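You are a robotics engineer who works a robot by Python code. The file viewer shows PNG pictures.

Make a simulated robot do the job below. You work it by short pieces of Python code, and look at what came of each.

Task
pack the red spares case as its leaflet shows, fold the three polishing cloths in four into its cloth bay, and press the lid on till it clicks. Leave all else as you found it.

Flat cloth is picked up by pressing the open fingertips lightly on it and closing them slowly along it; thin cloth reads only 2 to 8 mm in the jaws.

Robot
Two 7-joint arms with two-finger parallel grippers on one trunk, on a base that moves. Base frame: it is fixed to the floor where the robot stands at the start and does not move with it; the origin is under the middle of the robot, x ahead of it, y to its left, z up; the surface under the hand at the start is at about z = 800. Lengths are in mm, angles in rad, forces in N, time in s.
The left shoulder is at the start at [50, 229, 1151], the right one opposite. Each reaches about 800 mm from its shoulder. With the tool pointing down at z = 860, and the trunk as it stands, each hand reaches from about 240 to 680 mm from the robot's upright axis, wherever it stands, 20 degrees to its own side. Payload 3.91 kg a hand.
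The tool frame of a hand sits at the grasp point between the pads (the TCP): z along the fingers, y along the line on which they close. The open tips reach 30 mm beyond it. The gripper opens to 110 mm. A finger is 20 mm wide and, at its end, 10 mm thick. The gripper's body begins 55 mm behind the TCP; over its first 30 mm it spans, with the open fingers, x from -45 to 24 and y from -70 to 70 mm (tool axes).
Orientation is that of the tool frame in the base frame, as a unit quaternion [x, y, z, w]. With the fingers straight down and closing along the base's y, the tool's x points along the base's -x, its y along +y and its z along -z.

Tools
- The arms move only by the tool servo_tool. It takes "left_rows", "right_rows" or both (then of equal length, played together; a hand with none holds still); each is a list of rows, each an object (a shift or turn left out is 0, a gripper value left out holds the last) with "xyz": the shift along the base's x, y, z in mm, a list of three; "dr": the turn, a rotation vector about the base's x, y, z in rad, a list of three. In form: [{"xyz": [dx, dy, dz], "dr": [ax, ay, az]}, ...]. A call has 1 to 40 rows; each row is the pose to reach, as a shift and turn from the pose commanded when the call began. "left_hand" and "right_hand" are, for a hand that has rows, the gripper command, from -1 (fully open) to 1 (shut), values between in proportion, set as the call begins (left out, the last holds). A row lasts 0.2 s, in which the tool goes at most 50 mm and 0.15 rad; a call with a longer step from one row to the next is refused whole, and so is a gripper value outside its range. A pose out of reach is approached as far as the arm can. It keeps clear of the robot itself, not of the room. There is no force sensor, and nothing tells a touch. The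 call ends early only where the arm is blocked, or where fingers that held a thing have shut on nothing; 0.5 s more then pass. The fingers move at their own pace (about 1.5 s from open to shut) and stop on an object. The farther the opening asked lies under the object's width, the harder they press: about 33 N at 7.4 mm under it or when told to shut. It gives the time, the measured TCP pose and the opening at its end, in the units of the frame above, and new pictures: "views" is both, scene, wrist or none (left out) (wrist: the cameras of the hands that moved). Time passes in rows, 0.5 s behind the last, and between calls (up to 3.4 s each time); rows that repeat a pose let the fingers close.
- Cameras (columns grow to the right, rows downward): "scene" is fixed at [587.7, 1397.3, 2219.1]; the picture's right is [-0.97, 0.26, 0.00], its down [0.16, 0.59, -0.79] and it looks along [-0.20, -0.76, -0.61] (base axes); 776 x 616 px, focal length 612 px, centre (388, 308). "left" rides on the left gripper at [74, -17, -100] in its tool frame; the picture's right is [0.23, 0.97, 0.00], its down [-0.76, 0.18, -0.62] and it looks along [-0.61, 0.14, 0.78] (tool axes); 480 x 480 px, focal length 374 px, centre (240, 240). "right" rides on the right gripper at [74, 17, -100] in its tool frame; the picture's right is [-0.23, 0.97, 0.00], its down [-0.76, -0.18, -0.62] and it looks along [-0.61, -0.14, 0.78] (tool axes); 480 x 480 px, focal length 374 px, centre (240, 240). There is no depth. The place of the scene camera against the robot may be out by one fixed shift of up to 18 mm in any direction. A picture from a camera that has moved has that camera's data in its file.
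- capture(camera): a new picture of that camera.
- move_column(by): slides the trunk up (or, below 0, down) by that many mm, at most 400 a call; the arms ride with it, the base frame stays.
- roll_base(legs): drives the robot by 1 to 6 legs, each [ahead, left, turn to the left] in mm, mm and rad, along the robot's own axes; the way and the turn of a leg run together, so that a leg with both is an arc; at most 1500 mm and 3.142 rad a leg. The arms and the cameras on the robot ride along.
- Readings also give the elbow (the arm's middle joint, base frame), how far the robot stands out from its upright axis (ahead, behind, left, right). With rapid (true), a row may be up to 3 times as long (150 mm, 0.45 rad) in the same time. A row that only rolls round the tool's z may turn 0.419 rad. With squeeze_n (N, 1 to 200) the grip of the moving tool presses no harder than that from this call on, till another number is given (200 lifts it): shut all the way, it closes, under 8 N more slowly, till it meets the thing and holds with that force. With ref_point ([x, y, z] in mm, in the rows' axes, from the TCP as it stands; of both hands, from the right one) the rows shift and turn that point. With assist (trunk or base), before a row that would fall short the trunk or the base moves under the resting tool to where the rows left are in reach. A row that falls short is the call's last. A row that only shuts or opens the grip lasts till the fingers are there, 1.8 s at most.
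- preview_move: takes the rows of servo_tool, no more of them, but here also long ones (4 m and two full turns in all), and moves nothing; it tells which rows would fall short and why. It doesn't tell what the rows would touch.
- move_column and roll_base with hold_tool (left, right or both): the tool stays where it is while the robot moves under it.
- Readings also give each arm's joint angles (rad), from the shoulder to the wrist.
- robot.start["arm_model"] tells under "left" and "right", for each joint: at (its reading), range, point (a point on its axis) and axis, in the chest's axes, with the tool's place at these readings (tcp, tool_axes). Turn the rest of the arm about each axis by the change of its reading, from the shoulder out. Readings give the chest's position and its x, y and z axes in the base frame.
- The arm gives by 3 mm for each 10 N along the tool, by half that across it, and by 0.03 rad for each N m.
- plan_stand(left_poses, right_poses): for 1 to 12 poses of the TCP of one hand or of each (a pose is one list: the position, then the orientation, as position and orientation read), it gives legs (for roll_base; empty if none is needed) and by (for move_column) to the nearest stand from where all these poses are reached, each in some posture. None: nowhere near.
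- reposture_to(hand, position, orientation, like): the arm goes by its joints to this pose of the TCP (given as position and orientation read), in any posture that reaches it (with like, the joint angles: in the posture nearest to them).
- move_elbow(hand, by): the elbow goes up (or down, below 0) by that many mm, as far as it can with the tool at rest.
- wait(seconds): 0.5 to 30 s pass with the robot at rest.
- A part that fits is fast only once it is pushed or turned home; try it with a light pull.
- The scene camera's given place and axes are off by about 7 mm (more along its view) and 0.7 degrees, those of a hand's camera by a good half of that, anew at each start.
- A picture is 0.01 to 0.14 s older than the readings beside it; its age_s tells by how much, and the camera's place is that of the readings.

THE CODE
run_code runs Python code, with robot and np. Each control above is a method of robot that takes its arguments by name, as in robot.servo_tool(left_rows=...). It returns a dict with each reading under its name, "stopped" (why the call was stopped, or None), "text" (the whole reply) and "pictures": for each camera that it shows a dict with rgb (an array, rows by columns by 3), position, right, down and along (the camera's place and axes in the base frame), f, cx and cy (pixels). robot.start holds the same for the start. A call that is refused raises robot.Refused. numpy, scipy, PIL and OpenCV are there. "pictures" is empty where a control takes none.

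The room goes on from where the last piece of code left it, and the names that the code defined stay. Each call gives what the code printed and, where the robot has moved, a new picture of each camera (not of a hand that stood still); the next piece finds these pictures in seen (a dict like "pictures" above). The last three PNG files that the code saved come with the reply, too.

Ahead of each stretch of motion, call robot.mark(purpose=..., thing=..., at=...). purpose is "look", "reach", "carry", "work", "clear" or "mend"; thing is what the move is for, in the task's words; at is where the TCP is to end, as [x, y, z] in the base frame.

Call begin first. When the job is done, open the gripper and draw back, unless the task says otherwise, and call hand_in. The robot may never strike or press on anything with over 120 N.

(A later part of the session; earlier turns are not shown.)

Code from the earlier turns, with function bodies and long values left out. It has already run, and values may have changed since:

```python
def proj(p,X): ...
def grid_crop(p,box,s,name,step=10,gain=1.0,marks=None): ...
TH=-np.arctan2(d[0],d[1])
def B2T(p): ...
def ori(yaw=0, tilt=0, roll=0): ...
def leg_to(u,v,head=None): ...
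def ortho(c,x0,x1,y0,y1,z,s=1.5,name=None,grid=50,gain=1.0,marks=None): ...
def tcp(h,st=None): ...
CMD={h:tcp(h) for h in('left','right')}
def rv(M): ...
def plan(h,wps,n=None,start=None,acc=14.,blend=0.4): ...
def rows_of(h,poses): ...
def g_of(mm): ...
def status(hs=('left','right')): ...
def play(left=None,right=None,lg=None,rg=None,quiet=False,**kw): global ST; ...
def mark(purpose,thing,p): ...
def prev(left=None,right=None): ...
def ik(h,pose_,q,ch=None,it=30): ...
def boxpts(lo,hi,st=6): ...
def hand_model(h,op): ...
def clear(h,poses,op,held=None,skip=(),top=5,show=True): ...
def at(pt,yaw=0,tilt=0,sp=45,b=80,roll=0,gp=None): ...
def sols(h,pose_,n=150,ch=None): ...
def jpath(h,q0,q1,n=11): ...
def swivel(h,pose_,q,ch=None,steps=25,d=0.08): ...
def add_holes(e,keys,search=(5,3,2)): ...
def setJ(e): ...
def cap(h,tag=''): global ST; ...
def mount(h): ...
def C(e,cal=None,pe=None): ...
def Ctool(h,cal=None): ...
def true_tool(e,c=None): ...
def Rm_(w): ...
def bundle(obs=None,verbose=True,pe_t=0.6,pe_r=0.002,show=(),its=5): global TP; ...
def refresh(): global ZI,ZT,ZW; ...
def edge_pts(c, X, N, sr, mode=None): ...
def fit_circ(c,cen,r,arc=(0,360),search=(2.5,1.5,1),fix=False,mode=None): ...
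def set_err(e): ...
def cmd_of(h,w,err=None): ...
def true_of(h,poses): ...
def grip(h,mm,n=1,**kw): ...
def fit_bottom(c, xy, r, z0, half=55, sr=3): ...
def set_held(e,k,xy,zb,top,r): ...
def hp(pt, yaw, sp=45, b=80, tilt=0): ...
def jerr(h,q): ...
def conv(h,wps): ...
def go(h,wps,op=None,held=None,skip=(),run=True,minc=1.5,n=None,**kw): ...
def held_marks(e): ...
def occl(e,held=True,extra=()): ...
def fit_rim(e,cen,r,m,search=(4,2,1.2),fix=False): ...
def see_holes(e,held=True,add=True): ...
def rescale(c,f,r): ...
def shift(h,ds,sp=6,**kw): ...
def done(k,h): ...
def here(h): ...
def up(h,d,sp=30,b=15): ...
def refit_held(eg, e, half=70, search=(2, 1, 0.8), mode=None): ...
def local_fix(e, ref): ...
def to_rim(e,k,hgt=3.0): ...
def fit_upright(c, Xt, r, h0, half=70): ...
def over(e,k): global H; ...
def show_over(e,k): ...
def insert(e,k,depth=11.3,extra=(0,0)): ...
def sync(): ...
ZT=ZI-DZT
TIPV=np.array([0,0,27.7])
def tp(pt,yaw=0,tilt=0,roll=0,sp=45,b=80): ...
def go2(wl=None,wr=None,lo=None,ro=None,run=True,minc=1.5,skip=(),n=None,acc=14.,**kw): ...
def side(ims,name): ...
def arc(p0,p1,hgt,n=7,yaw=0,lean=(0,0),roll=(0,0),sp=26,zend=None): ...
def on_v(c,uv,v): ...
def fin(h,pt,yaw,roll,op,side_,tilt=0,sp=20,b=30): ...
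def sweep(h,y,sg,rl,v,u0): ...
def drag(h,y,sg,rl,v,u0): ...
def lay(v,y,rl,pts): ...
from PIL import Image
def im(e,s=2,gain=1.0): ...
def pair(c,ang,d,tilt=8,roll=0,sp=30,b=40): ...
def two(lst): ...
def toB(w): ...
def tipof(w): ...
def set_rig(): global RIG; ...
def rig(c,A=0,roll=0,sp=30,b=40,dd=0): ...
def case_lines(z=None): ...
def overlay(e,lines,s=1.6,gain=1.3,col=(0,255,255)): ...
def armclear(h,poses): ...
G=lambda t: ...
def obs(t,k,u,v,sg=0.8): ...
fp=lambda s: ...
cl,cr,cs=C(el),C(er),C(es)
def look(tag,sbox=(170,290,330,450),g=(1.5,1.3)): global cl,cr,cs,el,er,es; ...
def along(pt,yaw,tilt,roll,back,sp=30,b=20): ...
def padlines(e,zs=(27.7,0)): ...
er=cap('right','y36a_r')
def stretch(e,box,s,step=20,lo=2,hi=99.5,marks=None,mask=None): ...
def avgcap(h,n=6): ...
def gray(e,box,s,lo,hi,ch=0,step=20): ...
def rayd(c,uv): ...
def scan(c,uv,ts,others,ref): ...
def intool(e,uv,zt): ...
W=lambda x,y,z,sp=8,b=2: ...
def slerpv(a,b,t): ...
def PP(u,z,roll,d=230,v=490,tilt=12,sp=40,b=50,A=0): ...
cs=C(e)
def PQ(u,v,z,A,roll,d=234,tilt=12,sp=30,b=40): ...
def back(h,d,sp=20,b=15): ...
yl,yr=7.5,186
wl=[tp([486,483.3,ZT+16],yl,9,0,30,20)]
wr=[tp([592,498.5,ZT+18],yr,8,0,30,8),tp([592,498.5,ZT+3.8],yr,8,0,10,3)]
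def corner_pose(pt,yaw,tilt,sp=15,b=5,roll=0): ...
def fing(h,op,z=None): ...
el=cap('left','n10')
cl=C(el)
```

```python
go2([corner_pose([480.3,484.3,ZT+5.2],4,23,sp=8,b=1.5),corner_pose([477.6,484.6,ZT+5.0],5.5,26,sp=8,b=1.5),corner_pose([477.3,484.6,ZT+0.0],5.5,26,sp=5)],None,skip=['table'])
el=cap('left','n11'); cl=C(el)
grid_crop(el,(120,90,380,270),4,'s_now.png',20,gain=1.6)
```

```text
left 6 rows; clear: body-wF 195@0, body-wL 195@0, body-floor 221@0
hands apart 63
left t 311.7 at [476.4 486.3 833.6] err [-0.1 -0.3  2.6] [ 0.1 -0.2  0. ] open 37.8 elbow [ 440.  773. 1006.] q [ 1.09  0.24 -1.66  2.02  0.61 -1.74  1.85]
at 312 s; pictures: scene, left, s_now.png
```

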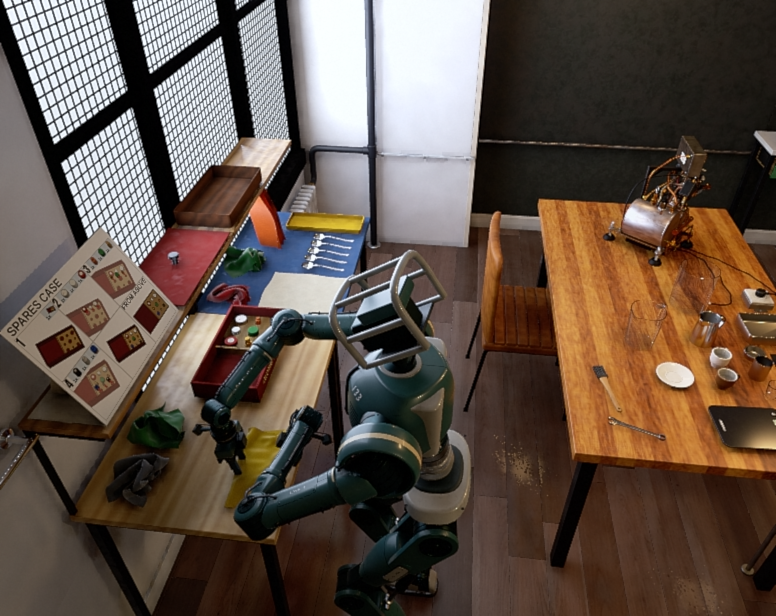

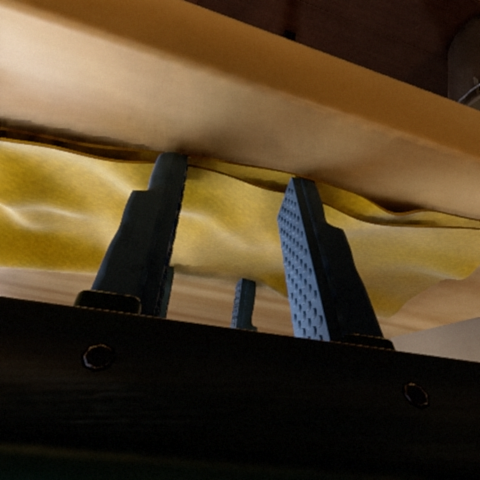

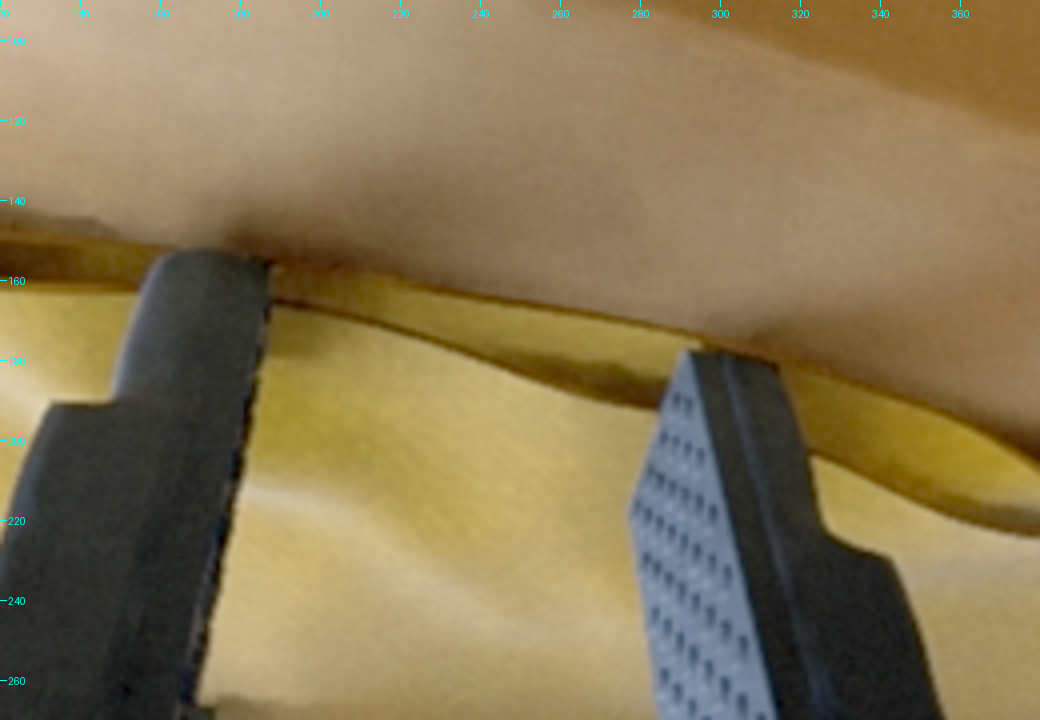

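```python
mark('work','yellow polishing cloth: pinch the middle line for the second fold',[480,484,ZT+30])
play(left=[CMD['left']],right=[CMD['right']],lg=25,rg=29,squeeze_n=25)
look('n12',None)
side([grid_crop(el,(120,90,380,290),3.6,None,20,gain=1.6),grid_crop(er,(120,90,380,290),3.6,None,20,gain=1.3)],'w_now.png')
```

```text
left t 312.5 at [476.7 486.8 833.6] err [0.2 0.1 2.6] [-0.2 -0.2  0.1] open 24.1 elbow [ 440.  775. 1006.] q [ 1.09  0.25 -1.66  2.02  0.61 -1.73  1.85]
right t 312.5 at [606.9 497.4 835.6] err [-0.2  0.6  2.3] [ 0.1 -0.2 -0.1] open 28.8 elbow [ 481.  267. 1137.] q [ 1.56  0.04 -2.01  1.14  1.87 -1.25 -2.21]
at 313 s; pictures: scene, right, left, w_now.png
```

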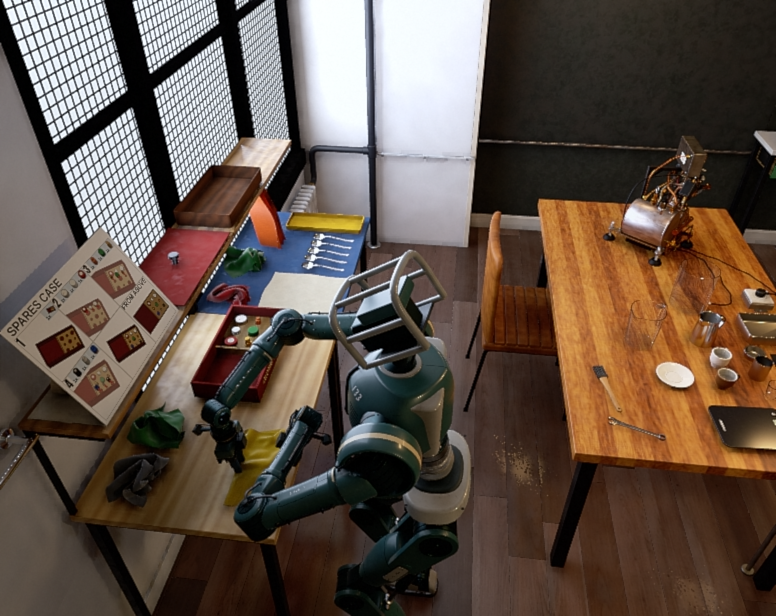

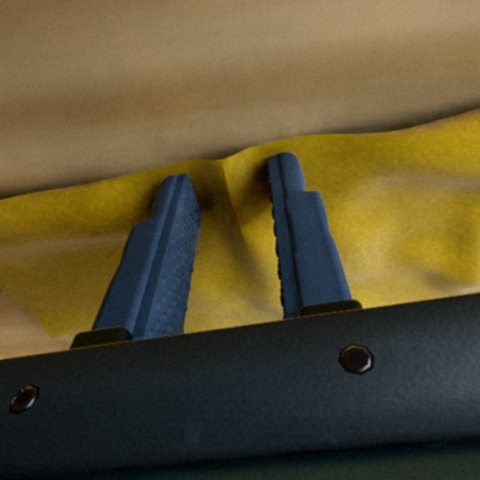

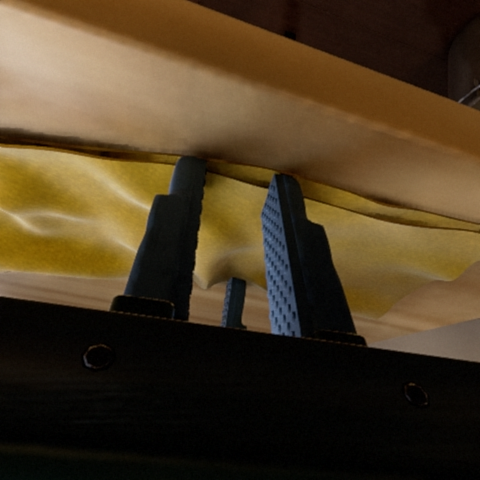

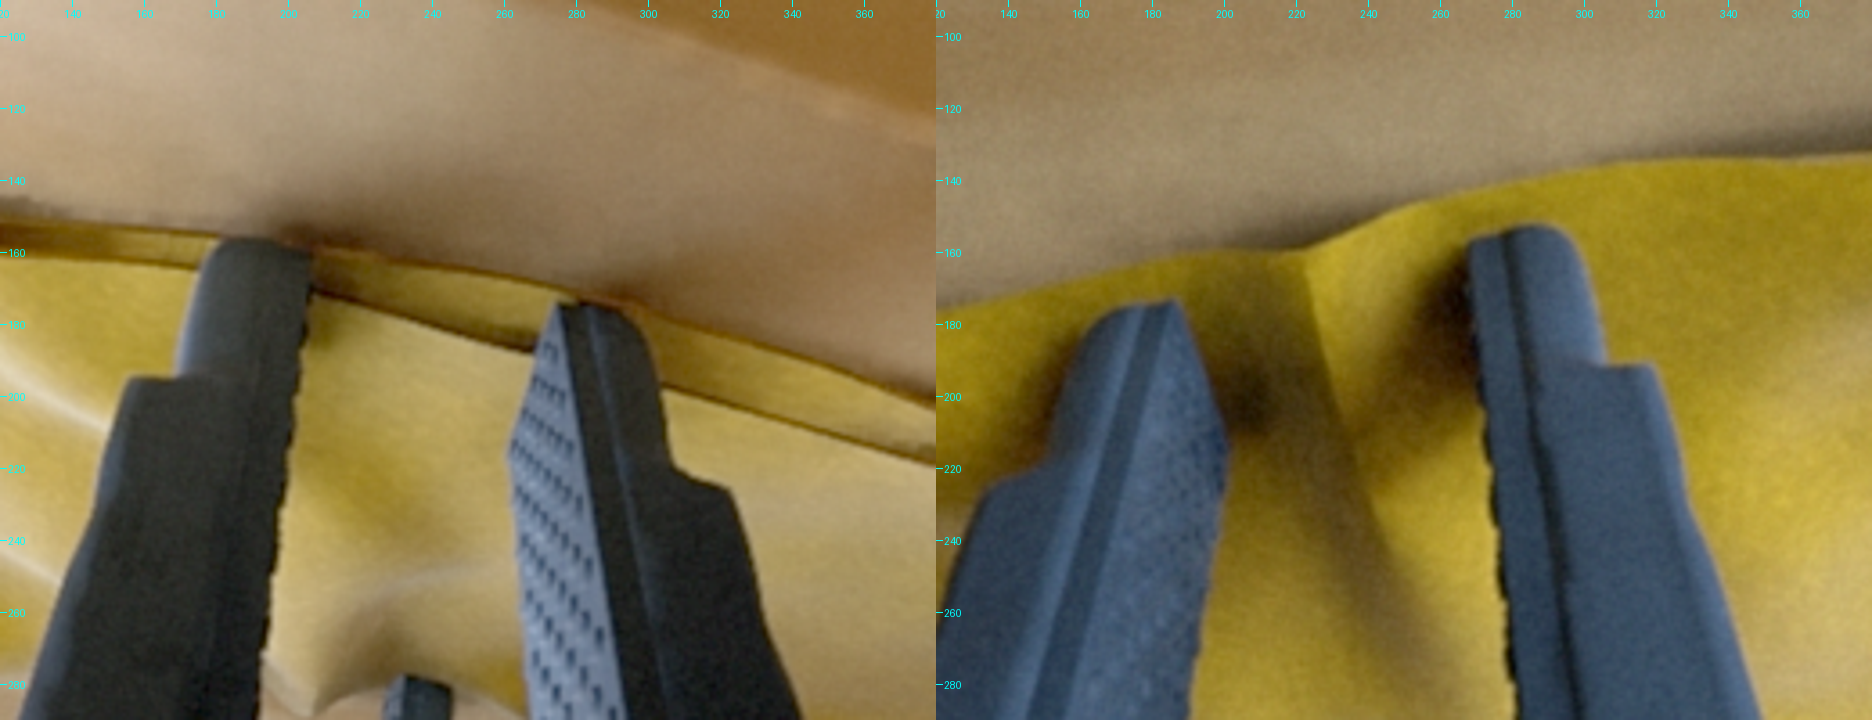

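```python
a=ortho(C(G('n11')),460,560,370,640,ZT+1.5,5,gain=1.5,grid=20); b=ortho(C(G('n12_l')),460,560,370,640,ZT+1.5,5,gain=1.5,grid=20)
I=Image.new('RGB',(a.width,a.height*2)); I.paste(a,(0,0)); I.paste(b,(0,a.height)); I.save('s_now.png')
side([ortho(C(G('n7_s')),420,680,320,680,ZT+3,2,gain=1.3),ortho(cs,420,680,320,680,ZT+3,2,gain=1.3)],'w_now.png')
```

```text
at 313 s; pictures: s_now.png, w_now.png
```

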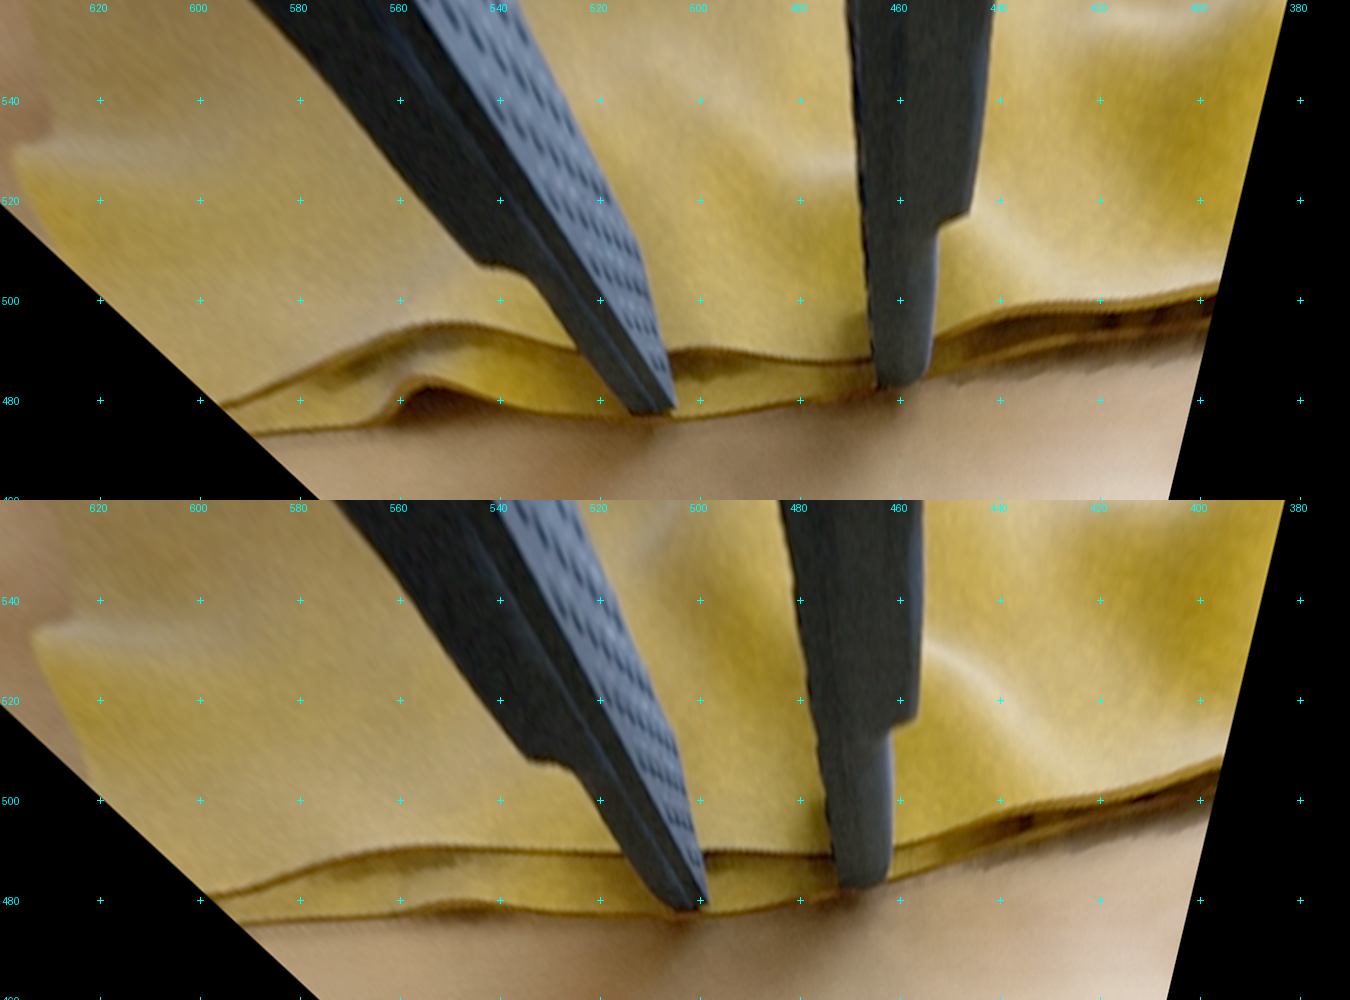

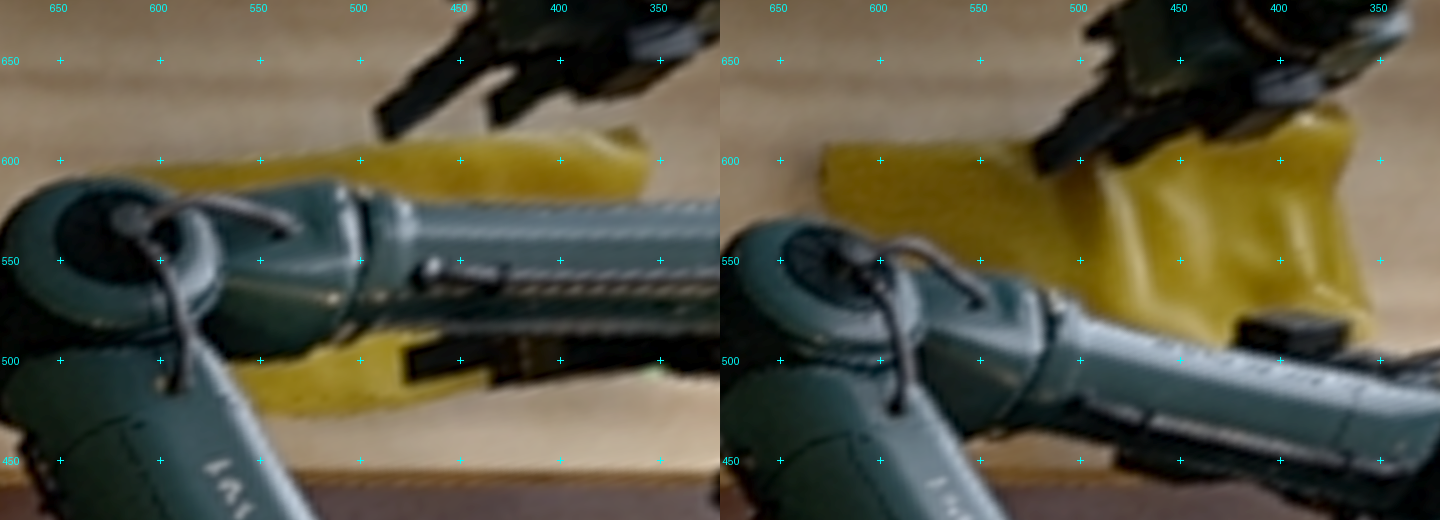

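```python
mark('mend','yellow polishing cloth: both free edges at the middle',[478,487,ZT+32])
go2([corner_pose([477.3,485,ZT+6.5],5.5,26,sp=8,b=1.5)],None,skip=['table'])
go2([corner_pose([479.6,487.3,ZT+6.5],5.5,26,sp=4,b=1.5)],None,lo=39,skip=['table'],n=3)
go2([corner_pose([479.6,487.3,ZT-0.2],5.5,26,sp=5)],None,skip=['table'])
el=cap('left','n13'); cl=C(el)
side([grid_crop(el,(120,90,380,270),3.5,None,20,gain=1.6),ortho(cl,460,530,440,530,ZT+2.5,9,gain=1.5,grid=10)],'s_now.png')
```

```text
left 1 rows; clear: body-wF 202@0, body-wL 202@0, body-floor 229@0
hands apart 77
left t 313.2 at [476.4 486.7 837.7] err [-0.1 -0.3  0.2] [-0.3 -0.1 -0. ] open 24.1 elbow [ 441.  776. 1007.] q [ 1.09  0.25 -1.65  2.03  0.62 -1.74  1.85]
left 3 rows; clear: body-wF 202@0, body-wL 202@0, body-floor 229@0
hands apart 75
left t 314.2 at [479.  489.6 838.4] err [0.2 0.3 0.9] [-0.3 -0.1 -0. ] open 38.9 elbow [ 440.  779. 1008.] q [ 1.09  0.26 -1.64  2.03  0.62 -1.74  1.84]
left 2 rows; clear: body-wF 201@1, body-wL 201@1, body-floor 227@1
hands apart 74
left t 314.7 at [479.  489.2 833.5] err [ 0.1 -0.1  2.8] [-0.2 -0.1  0.1] open 38.9 elbow [ 440.  778. 1006.] q [ 1.08  0.26 -1.65  2.02  0.61 -1.73  1.84]
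at 315 s; pictures: scene, left, s_now.png
```

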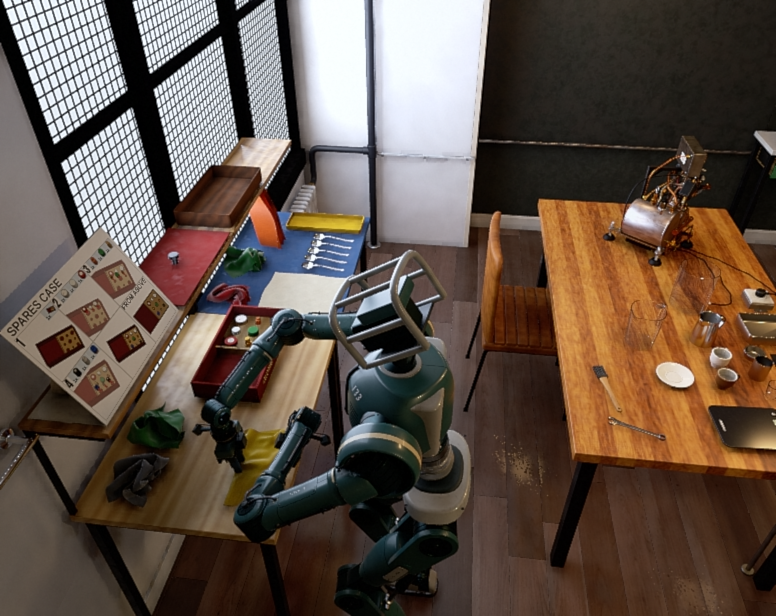

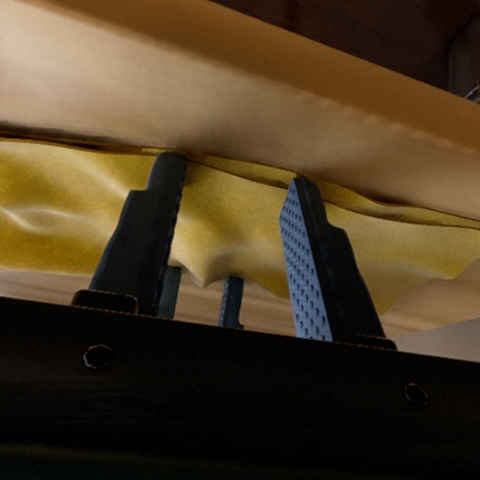

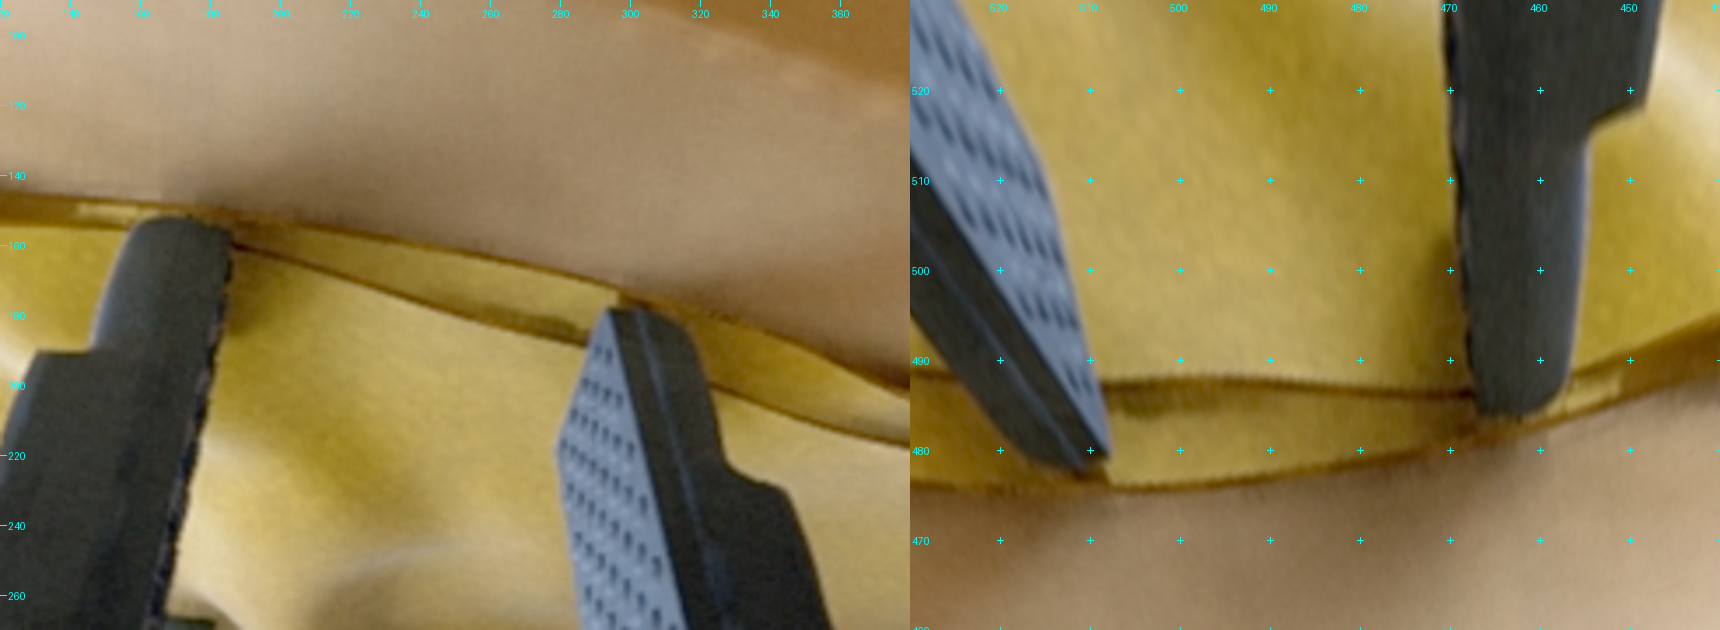

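```python
mark('work','yellow polishing cloth: pinch the middle line for the second fold',[480,487,ZT+30])
play(left=[CMD['left']],lg=27,squeeze_n=25)
el=cap('left','n14'); cl=C(el)
side([grid_crop(el,(120,90,380,290),3.5,None,20,gain=1.6),ortho(cl,460,540,420,550,ZT+2.5,7,gain=1.5,grid=10)],'s_now.png')
```

```text
left t 315.5 at [479.3 489.2 833.4] err [ 0.4 -0.1  2.7] [-0.1 -0.1  0.1] open 25.6 elbow [ 440.  777. 1005.] q [ 1.08  0.26 -1.65  2.02  0.61 -1.73  1.84]
at 316 s; pictures: scene, left, s_now.png
```

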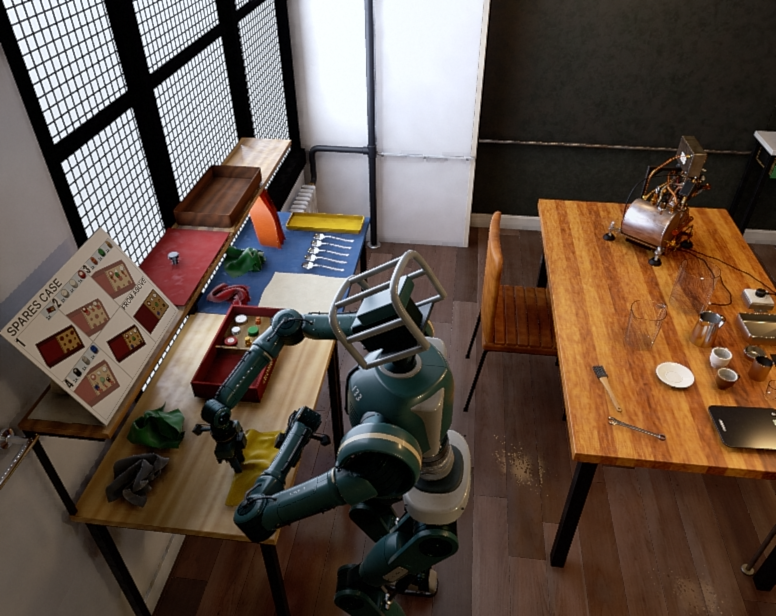

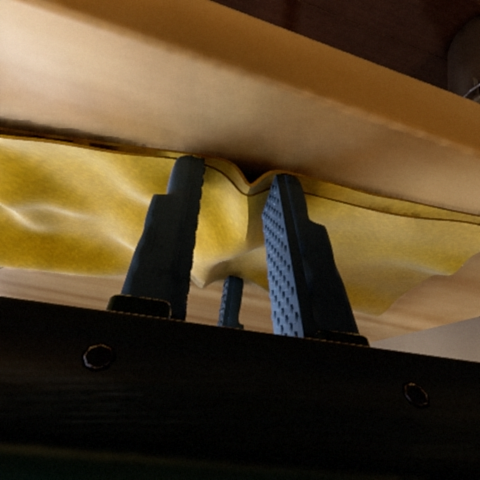

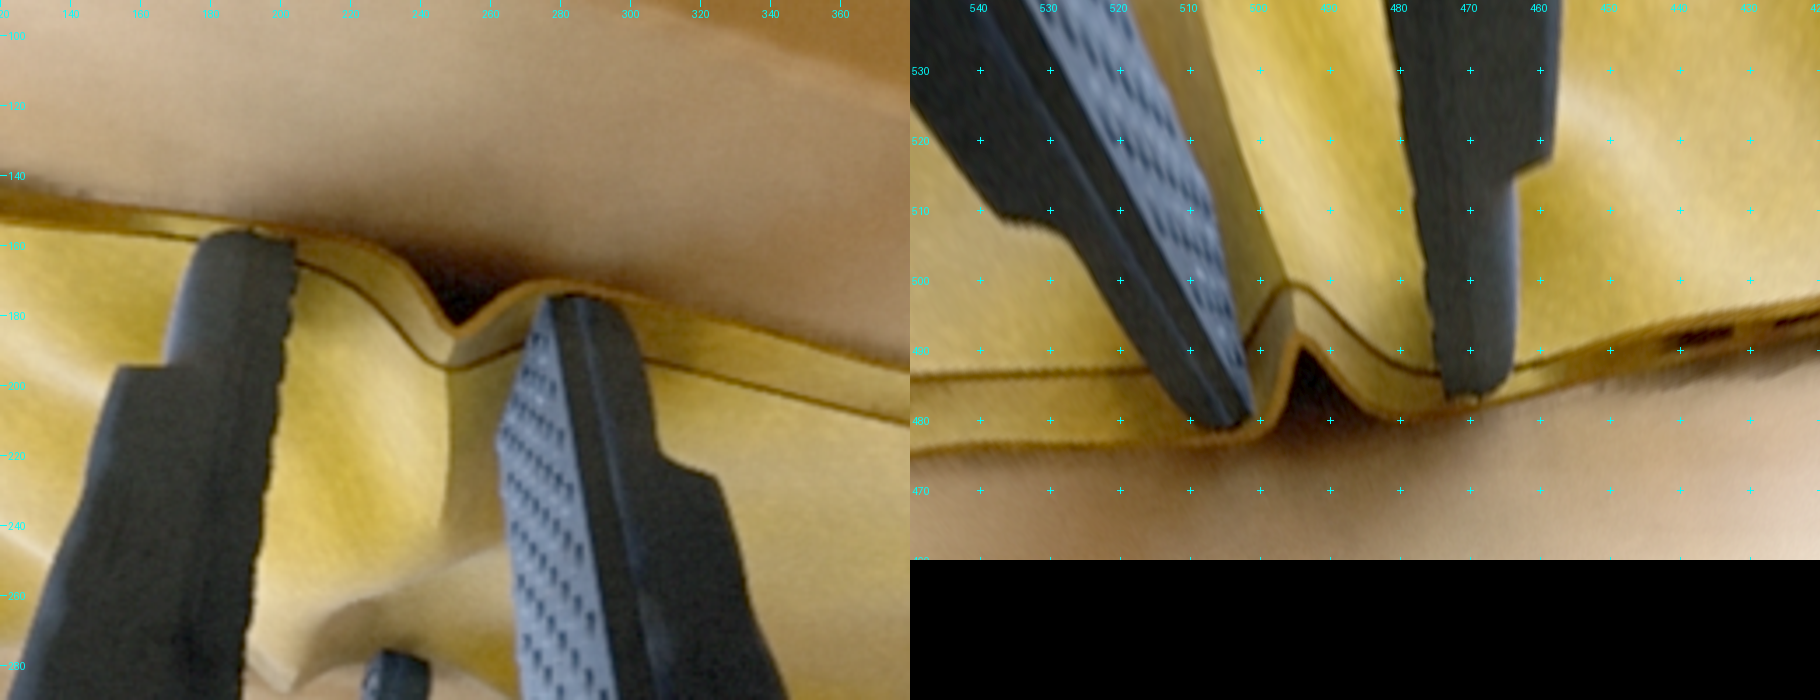

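```python
play(left=[CMD['left']],right=[CMD['right']],lg=0,rg=0,squeeze_n=25)
look('n15',(170,380,330,540))
```

```text
left t 316.9 at [479.8 489.4 833.4] err [0.9 0.1 2.7] [-0.2 -0.3  0.2] open 3.6 elbow [ 440.  777. 1005.] q [ 1.08  0.26 -1.65  2.02  0.61 -1.73  1.84]
right t 316.9 at [606.8 497.6 835.5] err [-0.3  0.8  2.2] [ 0.3 -0.3  0.3] open 3.2 elbow [ 481.  266. 1137.] q [ 1.56  0.04 -2.01  1.14  1.87 -1.25 -2.22]
at 317 s; pictures: scene, right, left, w_now.png, s_now.png
```

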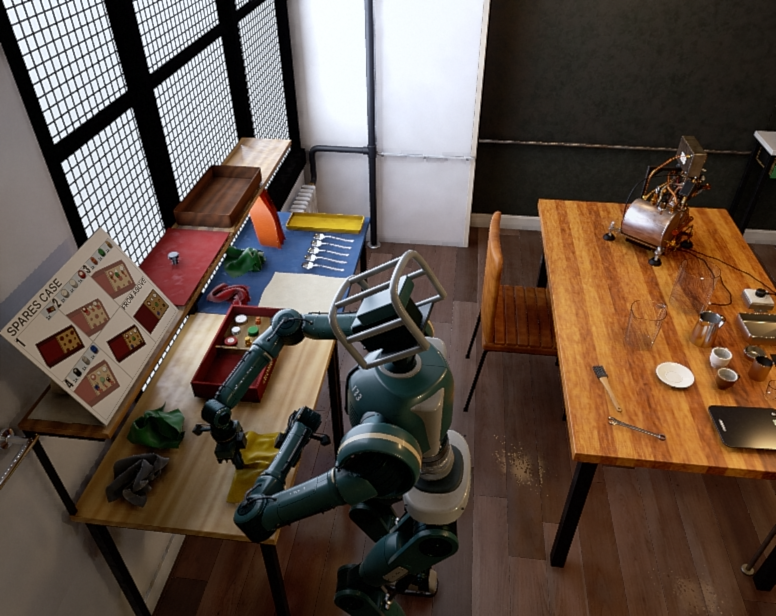

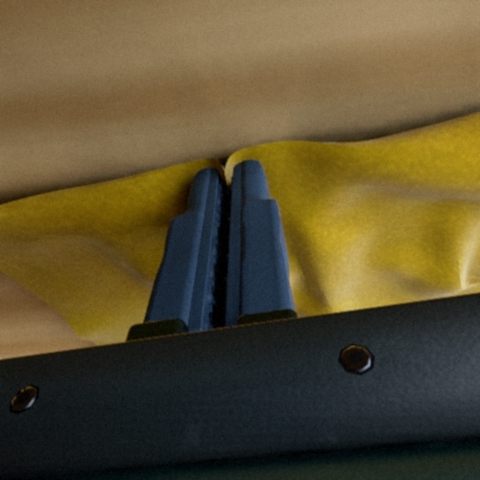

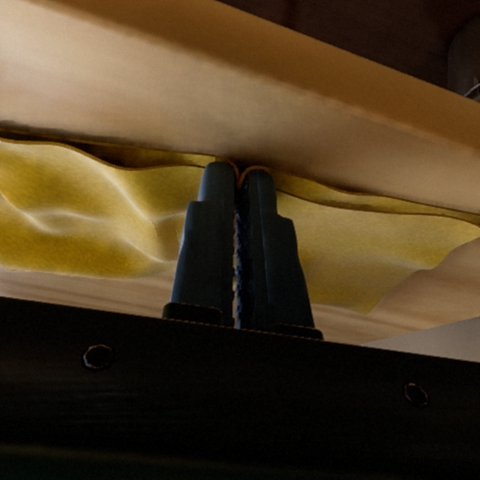

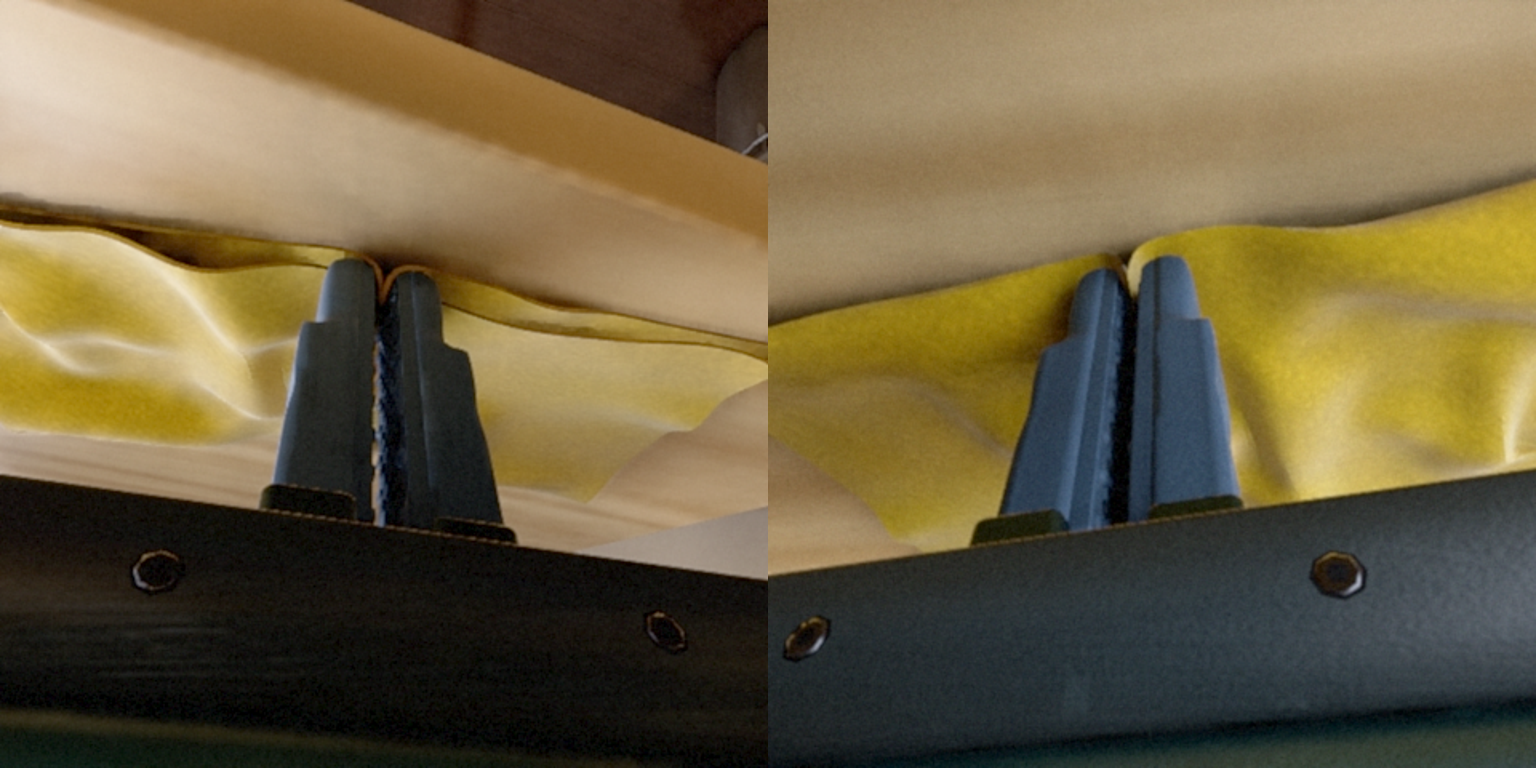

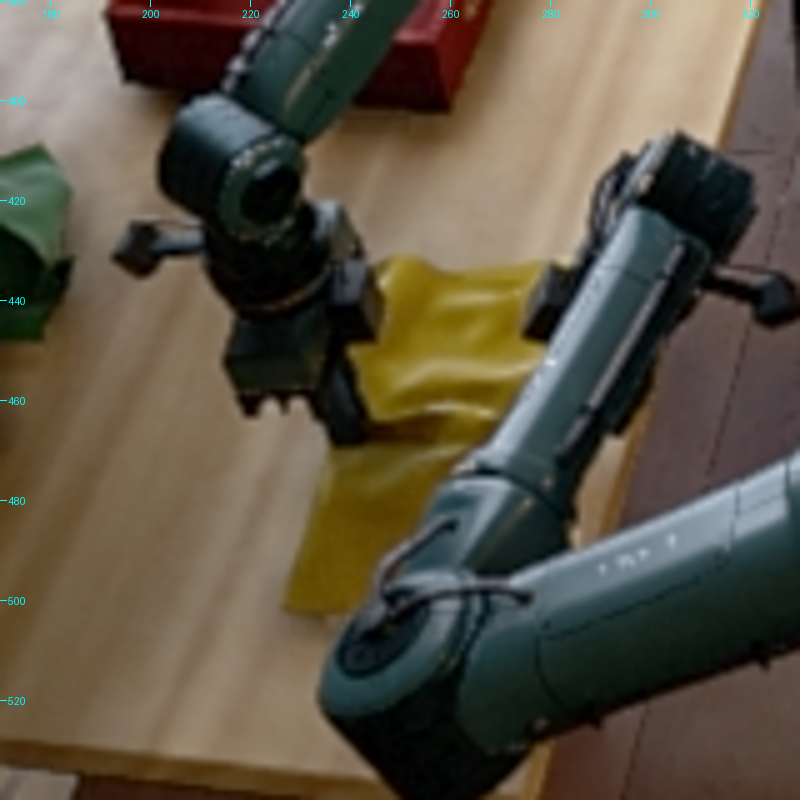

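```python
tl,trr=tipof(here('left')),tipof(here('right')); print(tl,trr)
def PL(c,A,roll=0,d=111,tl_=17,tr_=8,sp=30,b=40):
    c=np.array(c,float); a=np.radians(A); e=np.array([-np.sin(a),np.cos(a),0])
    return tp(c+e*d/2,A-90,tl_,roll,sp,b),tp(c-e*d/2,A+90,tr_,-roll,sp,b)
c=(tl+trr)/2
w=[PL([c[0],c[1],ZT+40],95.8,tl_=23,sp=20),PL([c[0],c[1],ZT+165],95.8,sp=26)]
mark('work','yellow polishing cloth: second fold, lift by the middle line',[c[0],c[1],ZT+195])
go2(*two(w),skip=['table'])
```

```text
[488.54656177 488.16145592 805.77746205] [599.5        499.6        804.59375058]
left 8 rows; clear: body-wF 202@0, body-wL 202@0, body-floor 231@0
right 8 rows; clear: cam-shelf 65@7, cam-leaflet 91@7, wrist-shelf 106@5
hands apart 59
left t 319.0 at [482.9 489.2 994.3] err [ 0.5 -0.2  0.8] [0.  0.1 0.1] open 3.6 elbow [ 476.  779. 1152.] q [ 1.57  0.26 -1.48  2.06  1.33 -1.74  1.88]
right t 319.0 at [605.6 496.5 996.4] err [-0.8 -0.5  0.7] [0.2 0.2 0. ] open 3.2 elbow [ 473.  246. 1222.] q [ 1.82  0.1  -1.85  1.24  2.01 -1.5  -2.18]
at 319 s; pictures: scene, right, left
```

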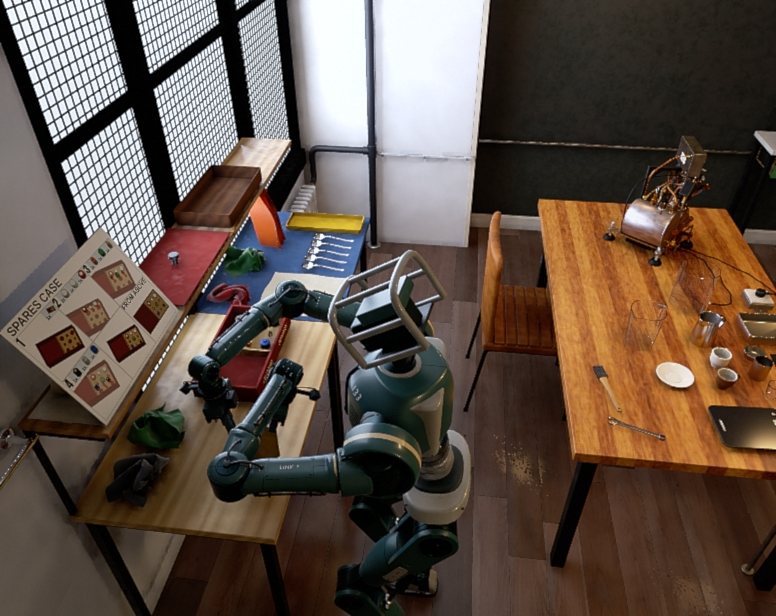

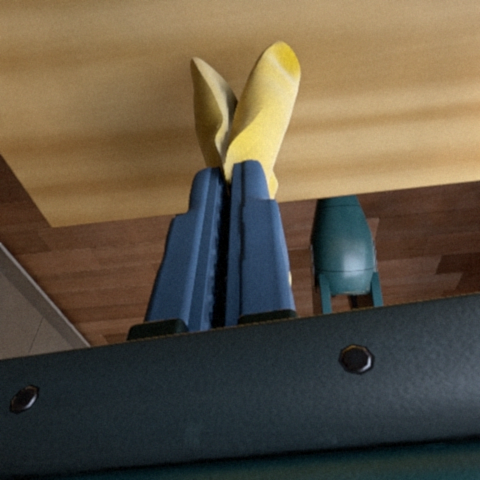

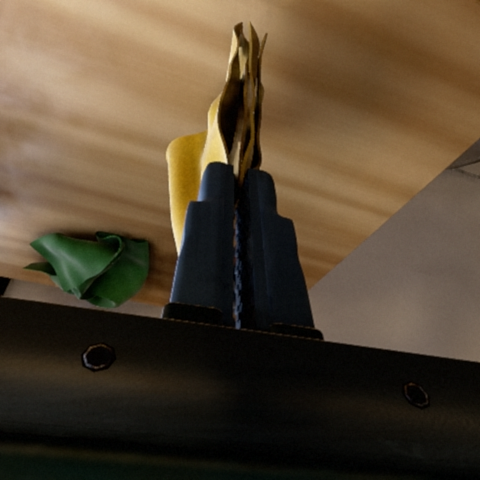

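```python
look('n16',(170,360,330,520))
```

```text
at 321 s; pictures: w_now.png, s_now.png
```

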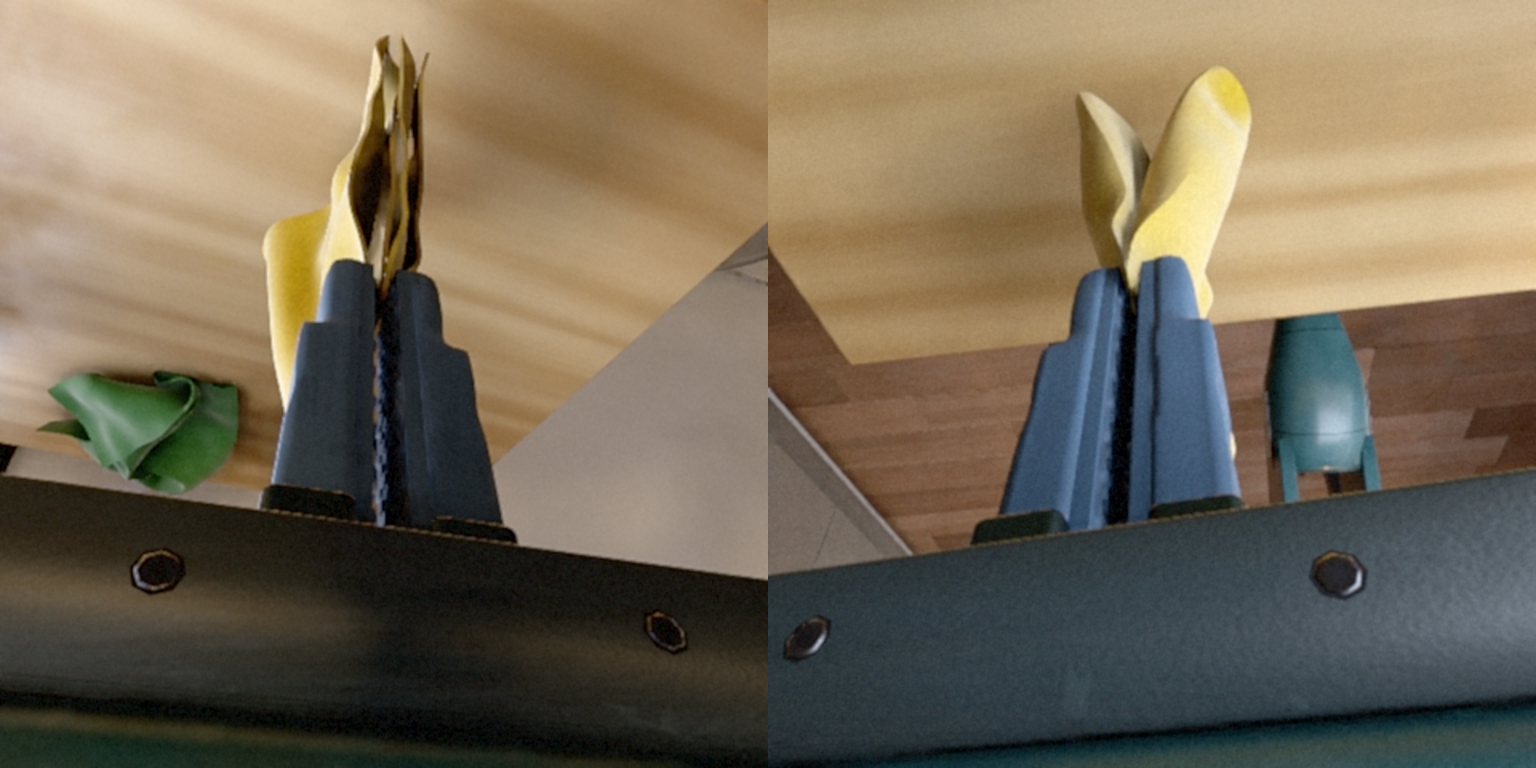

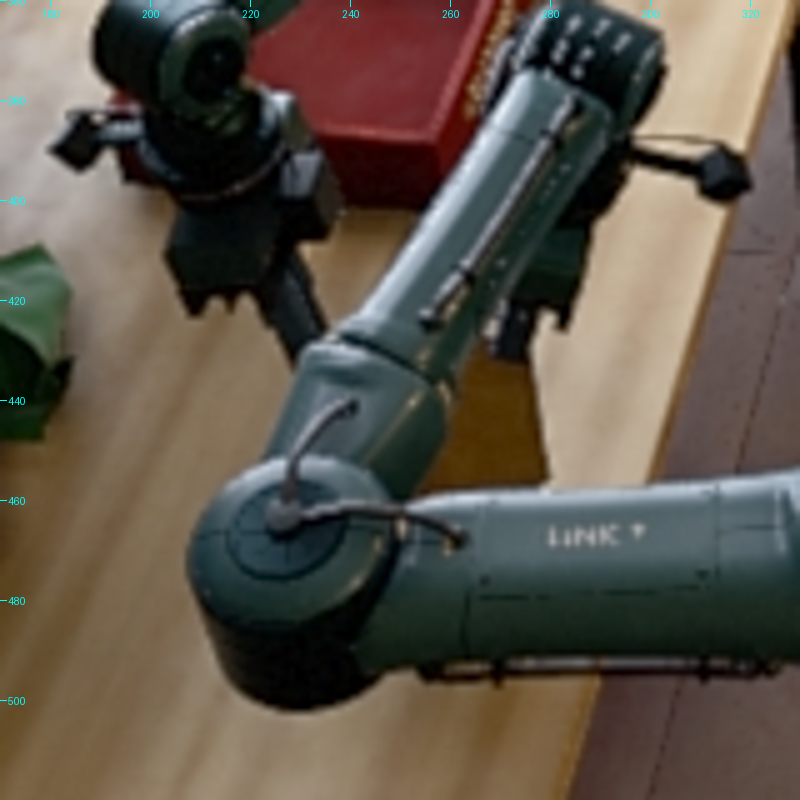

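```python
w=[PL([520,492,ZT+180],60,sp=40),PL([490,489,ZT+188],25,sp=40),PL([478,487,ZT+190],0,sp=40)]
pa=go2(*two(w),run=False)
for h in pa: armclear(h,pa[h])
mark('carry','yellow polishing cloth: to the cloth bay',[755,155,850])
go2(*two(w))
ST=robot.roll_base(legs=[leg_to(228,160)]); sync(); print(ST['stopped'],B2T([*ST['robot x, y, heading'][:2],0]),ST['robot x, y, heading'][2]-TH)
print(tipof(here('left')),tipof(here('right')))
```

```text
left 16 rows; clear: finger-table 165@0, body-shelf 230@15, body-table 240@0
right 16 rows; clear: cam-shelf 67@0, cam-leaflet 92@0, wrist-shelf 108@0
hands apart 53
every row is in reach
left arm clear 253 @ 15 ik err 0.3 q end [ 1.51  0.68 -1.33  2.13  1.67 -1.47 -0.11] elbow [ 424.  898. 1140.]
right arm clear 99 @ 0 ik err 0.2 q end [ 2.21  0.5  -2.06  2.08  2.04 -1.06 -0.22] elbow [ 402.  127. 1309.]
left 16 rows; clear: finger-table 165@0, body-shelf 230@15, body-table 240@0
right 16 rows; clear: cam-shelf 67@0, cam-leaflet 92@0, wrist-shelf 108@0
hands apart 53
left t 325.4 at [ 480.3  553.  1018.4] err [0.9 0.2 0. ] [-0.3  0.3  0. ] open 3.2 elbow [ 424.  898. 1137.] q [ 1.5   0.68 -1.32  2.13  1.67 -1.48 -0.11]
right t 325.4 at [ 480.1  426.9 1020.7] err [-0.7  0.8  0.1] [-0.2  0.   0. ] open 3.2 elbow [ 401.  129. 1312.] q [ 2.22  0.49 -2.07  2.08  2.05 -1.05 -0.23]
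None [231.16365944 163.70122955   0.        ] 0.0002039160137936591
[587.06429562 220.33872336 991.83300313] [586.2399036  110.07625569 991.56563752]
at 329 s; pictures: scene, right, left
```

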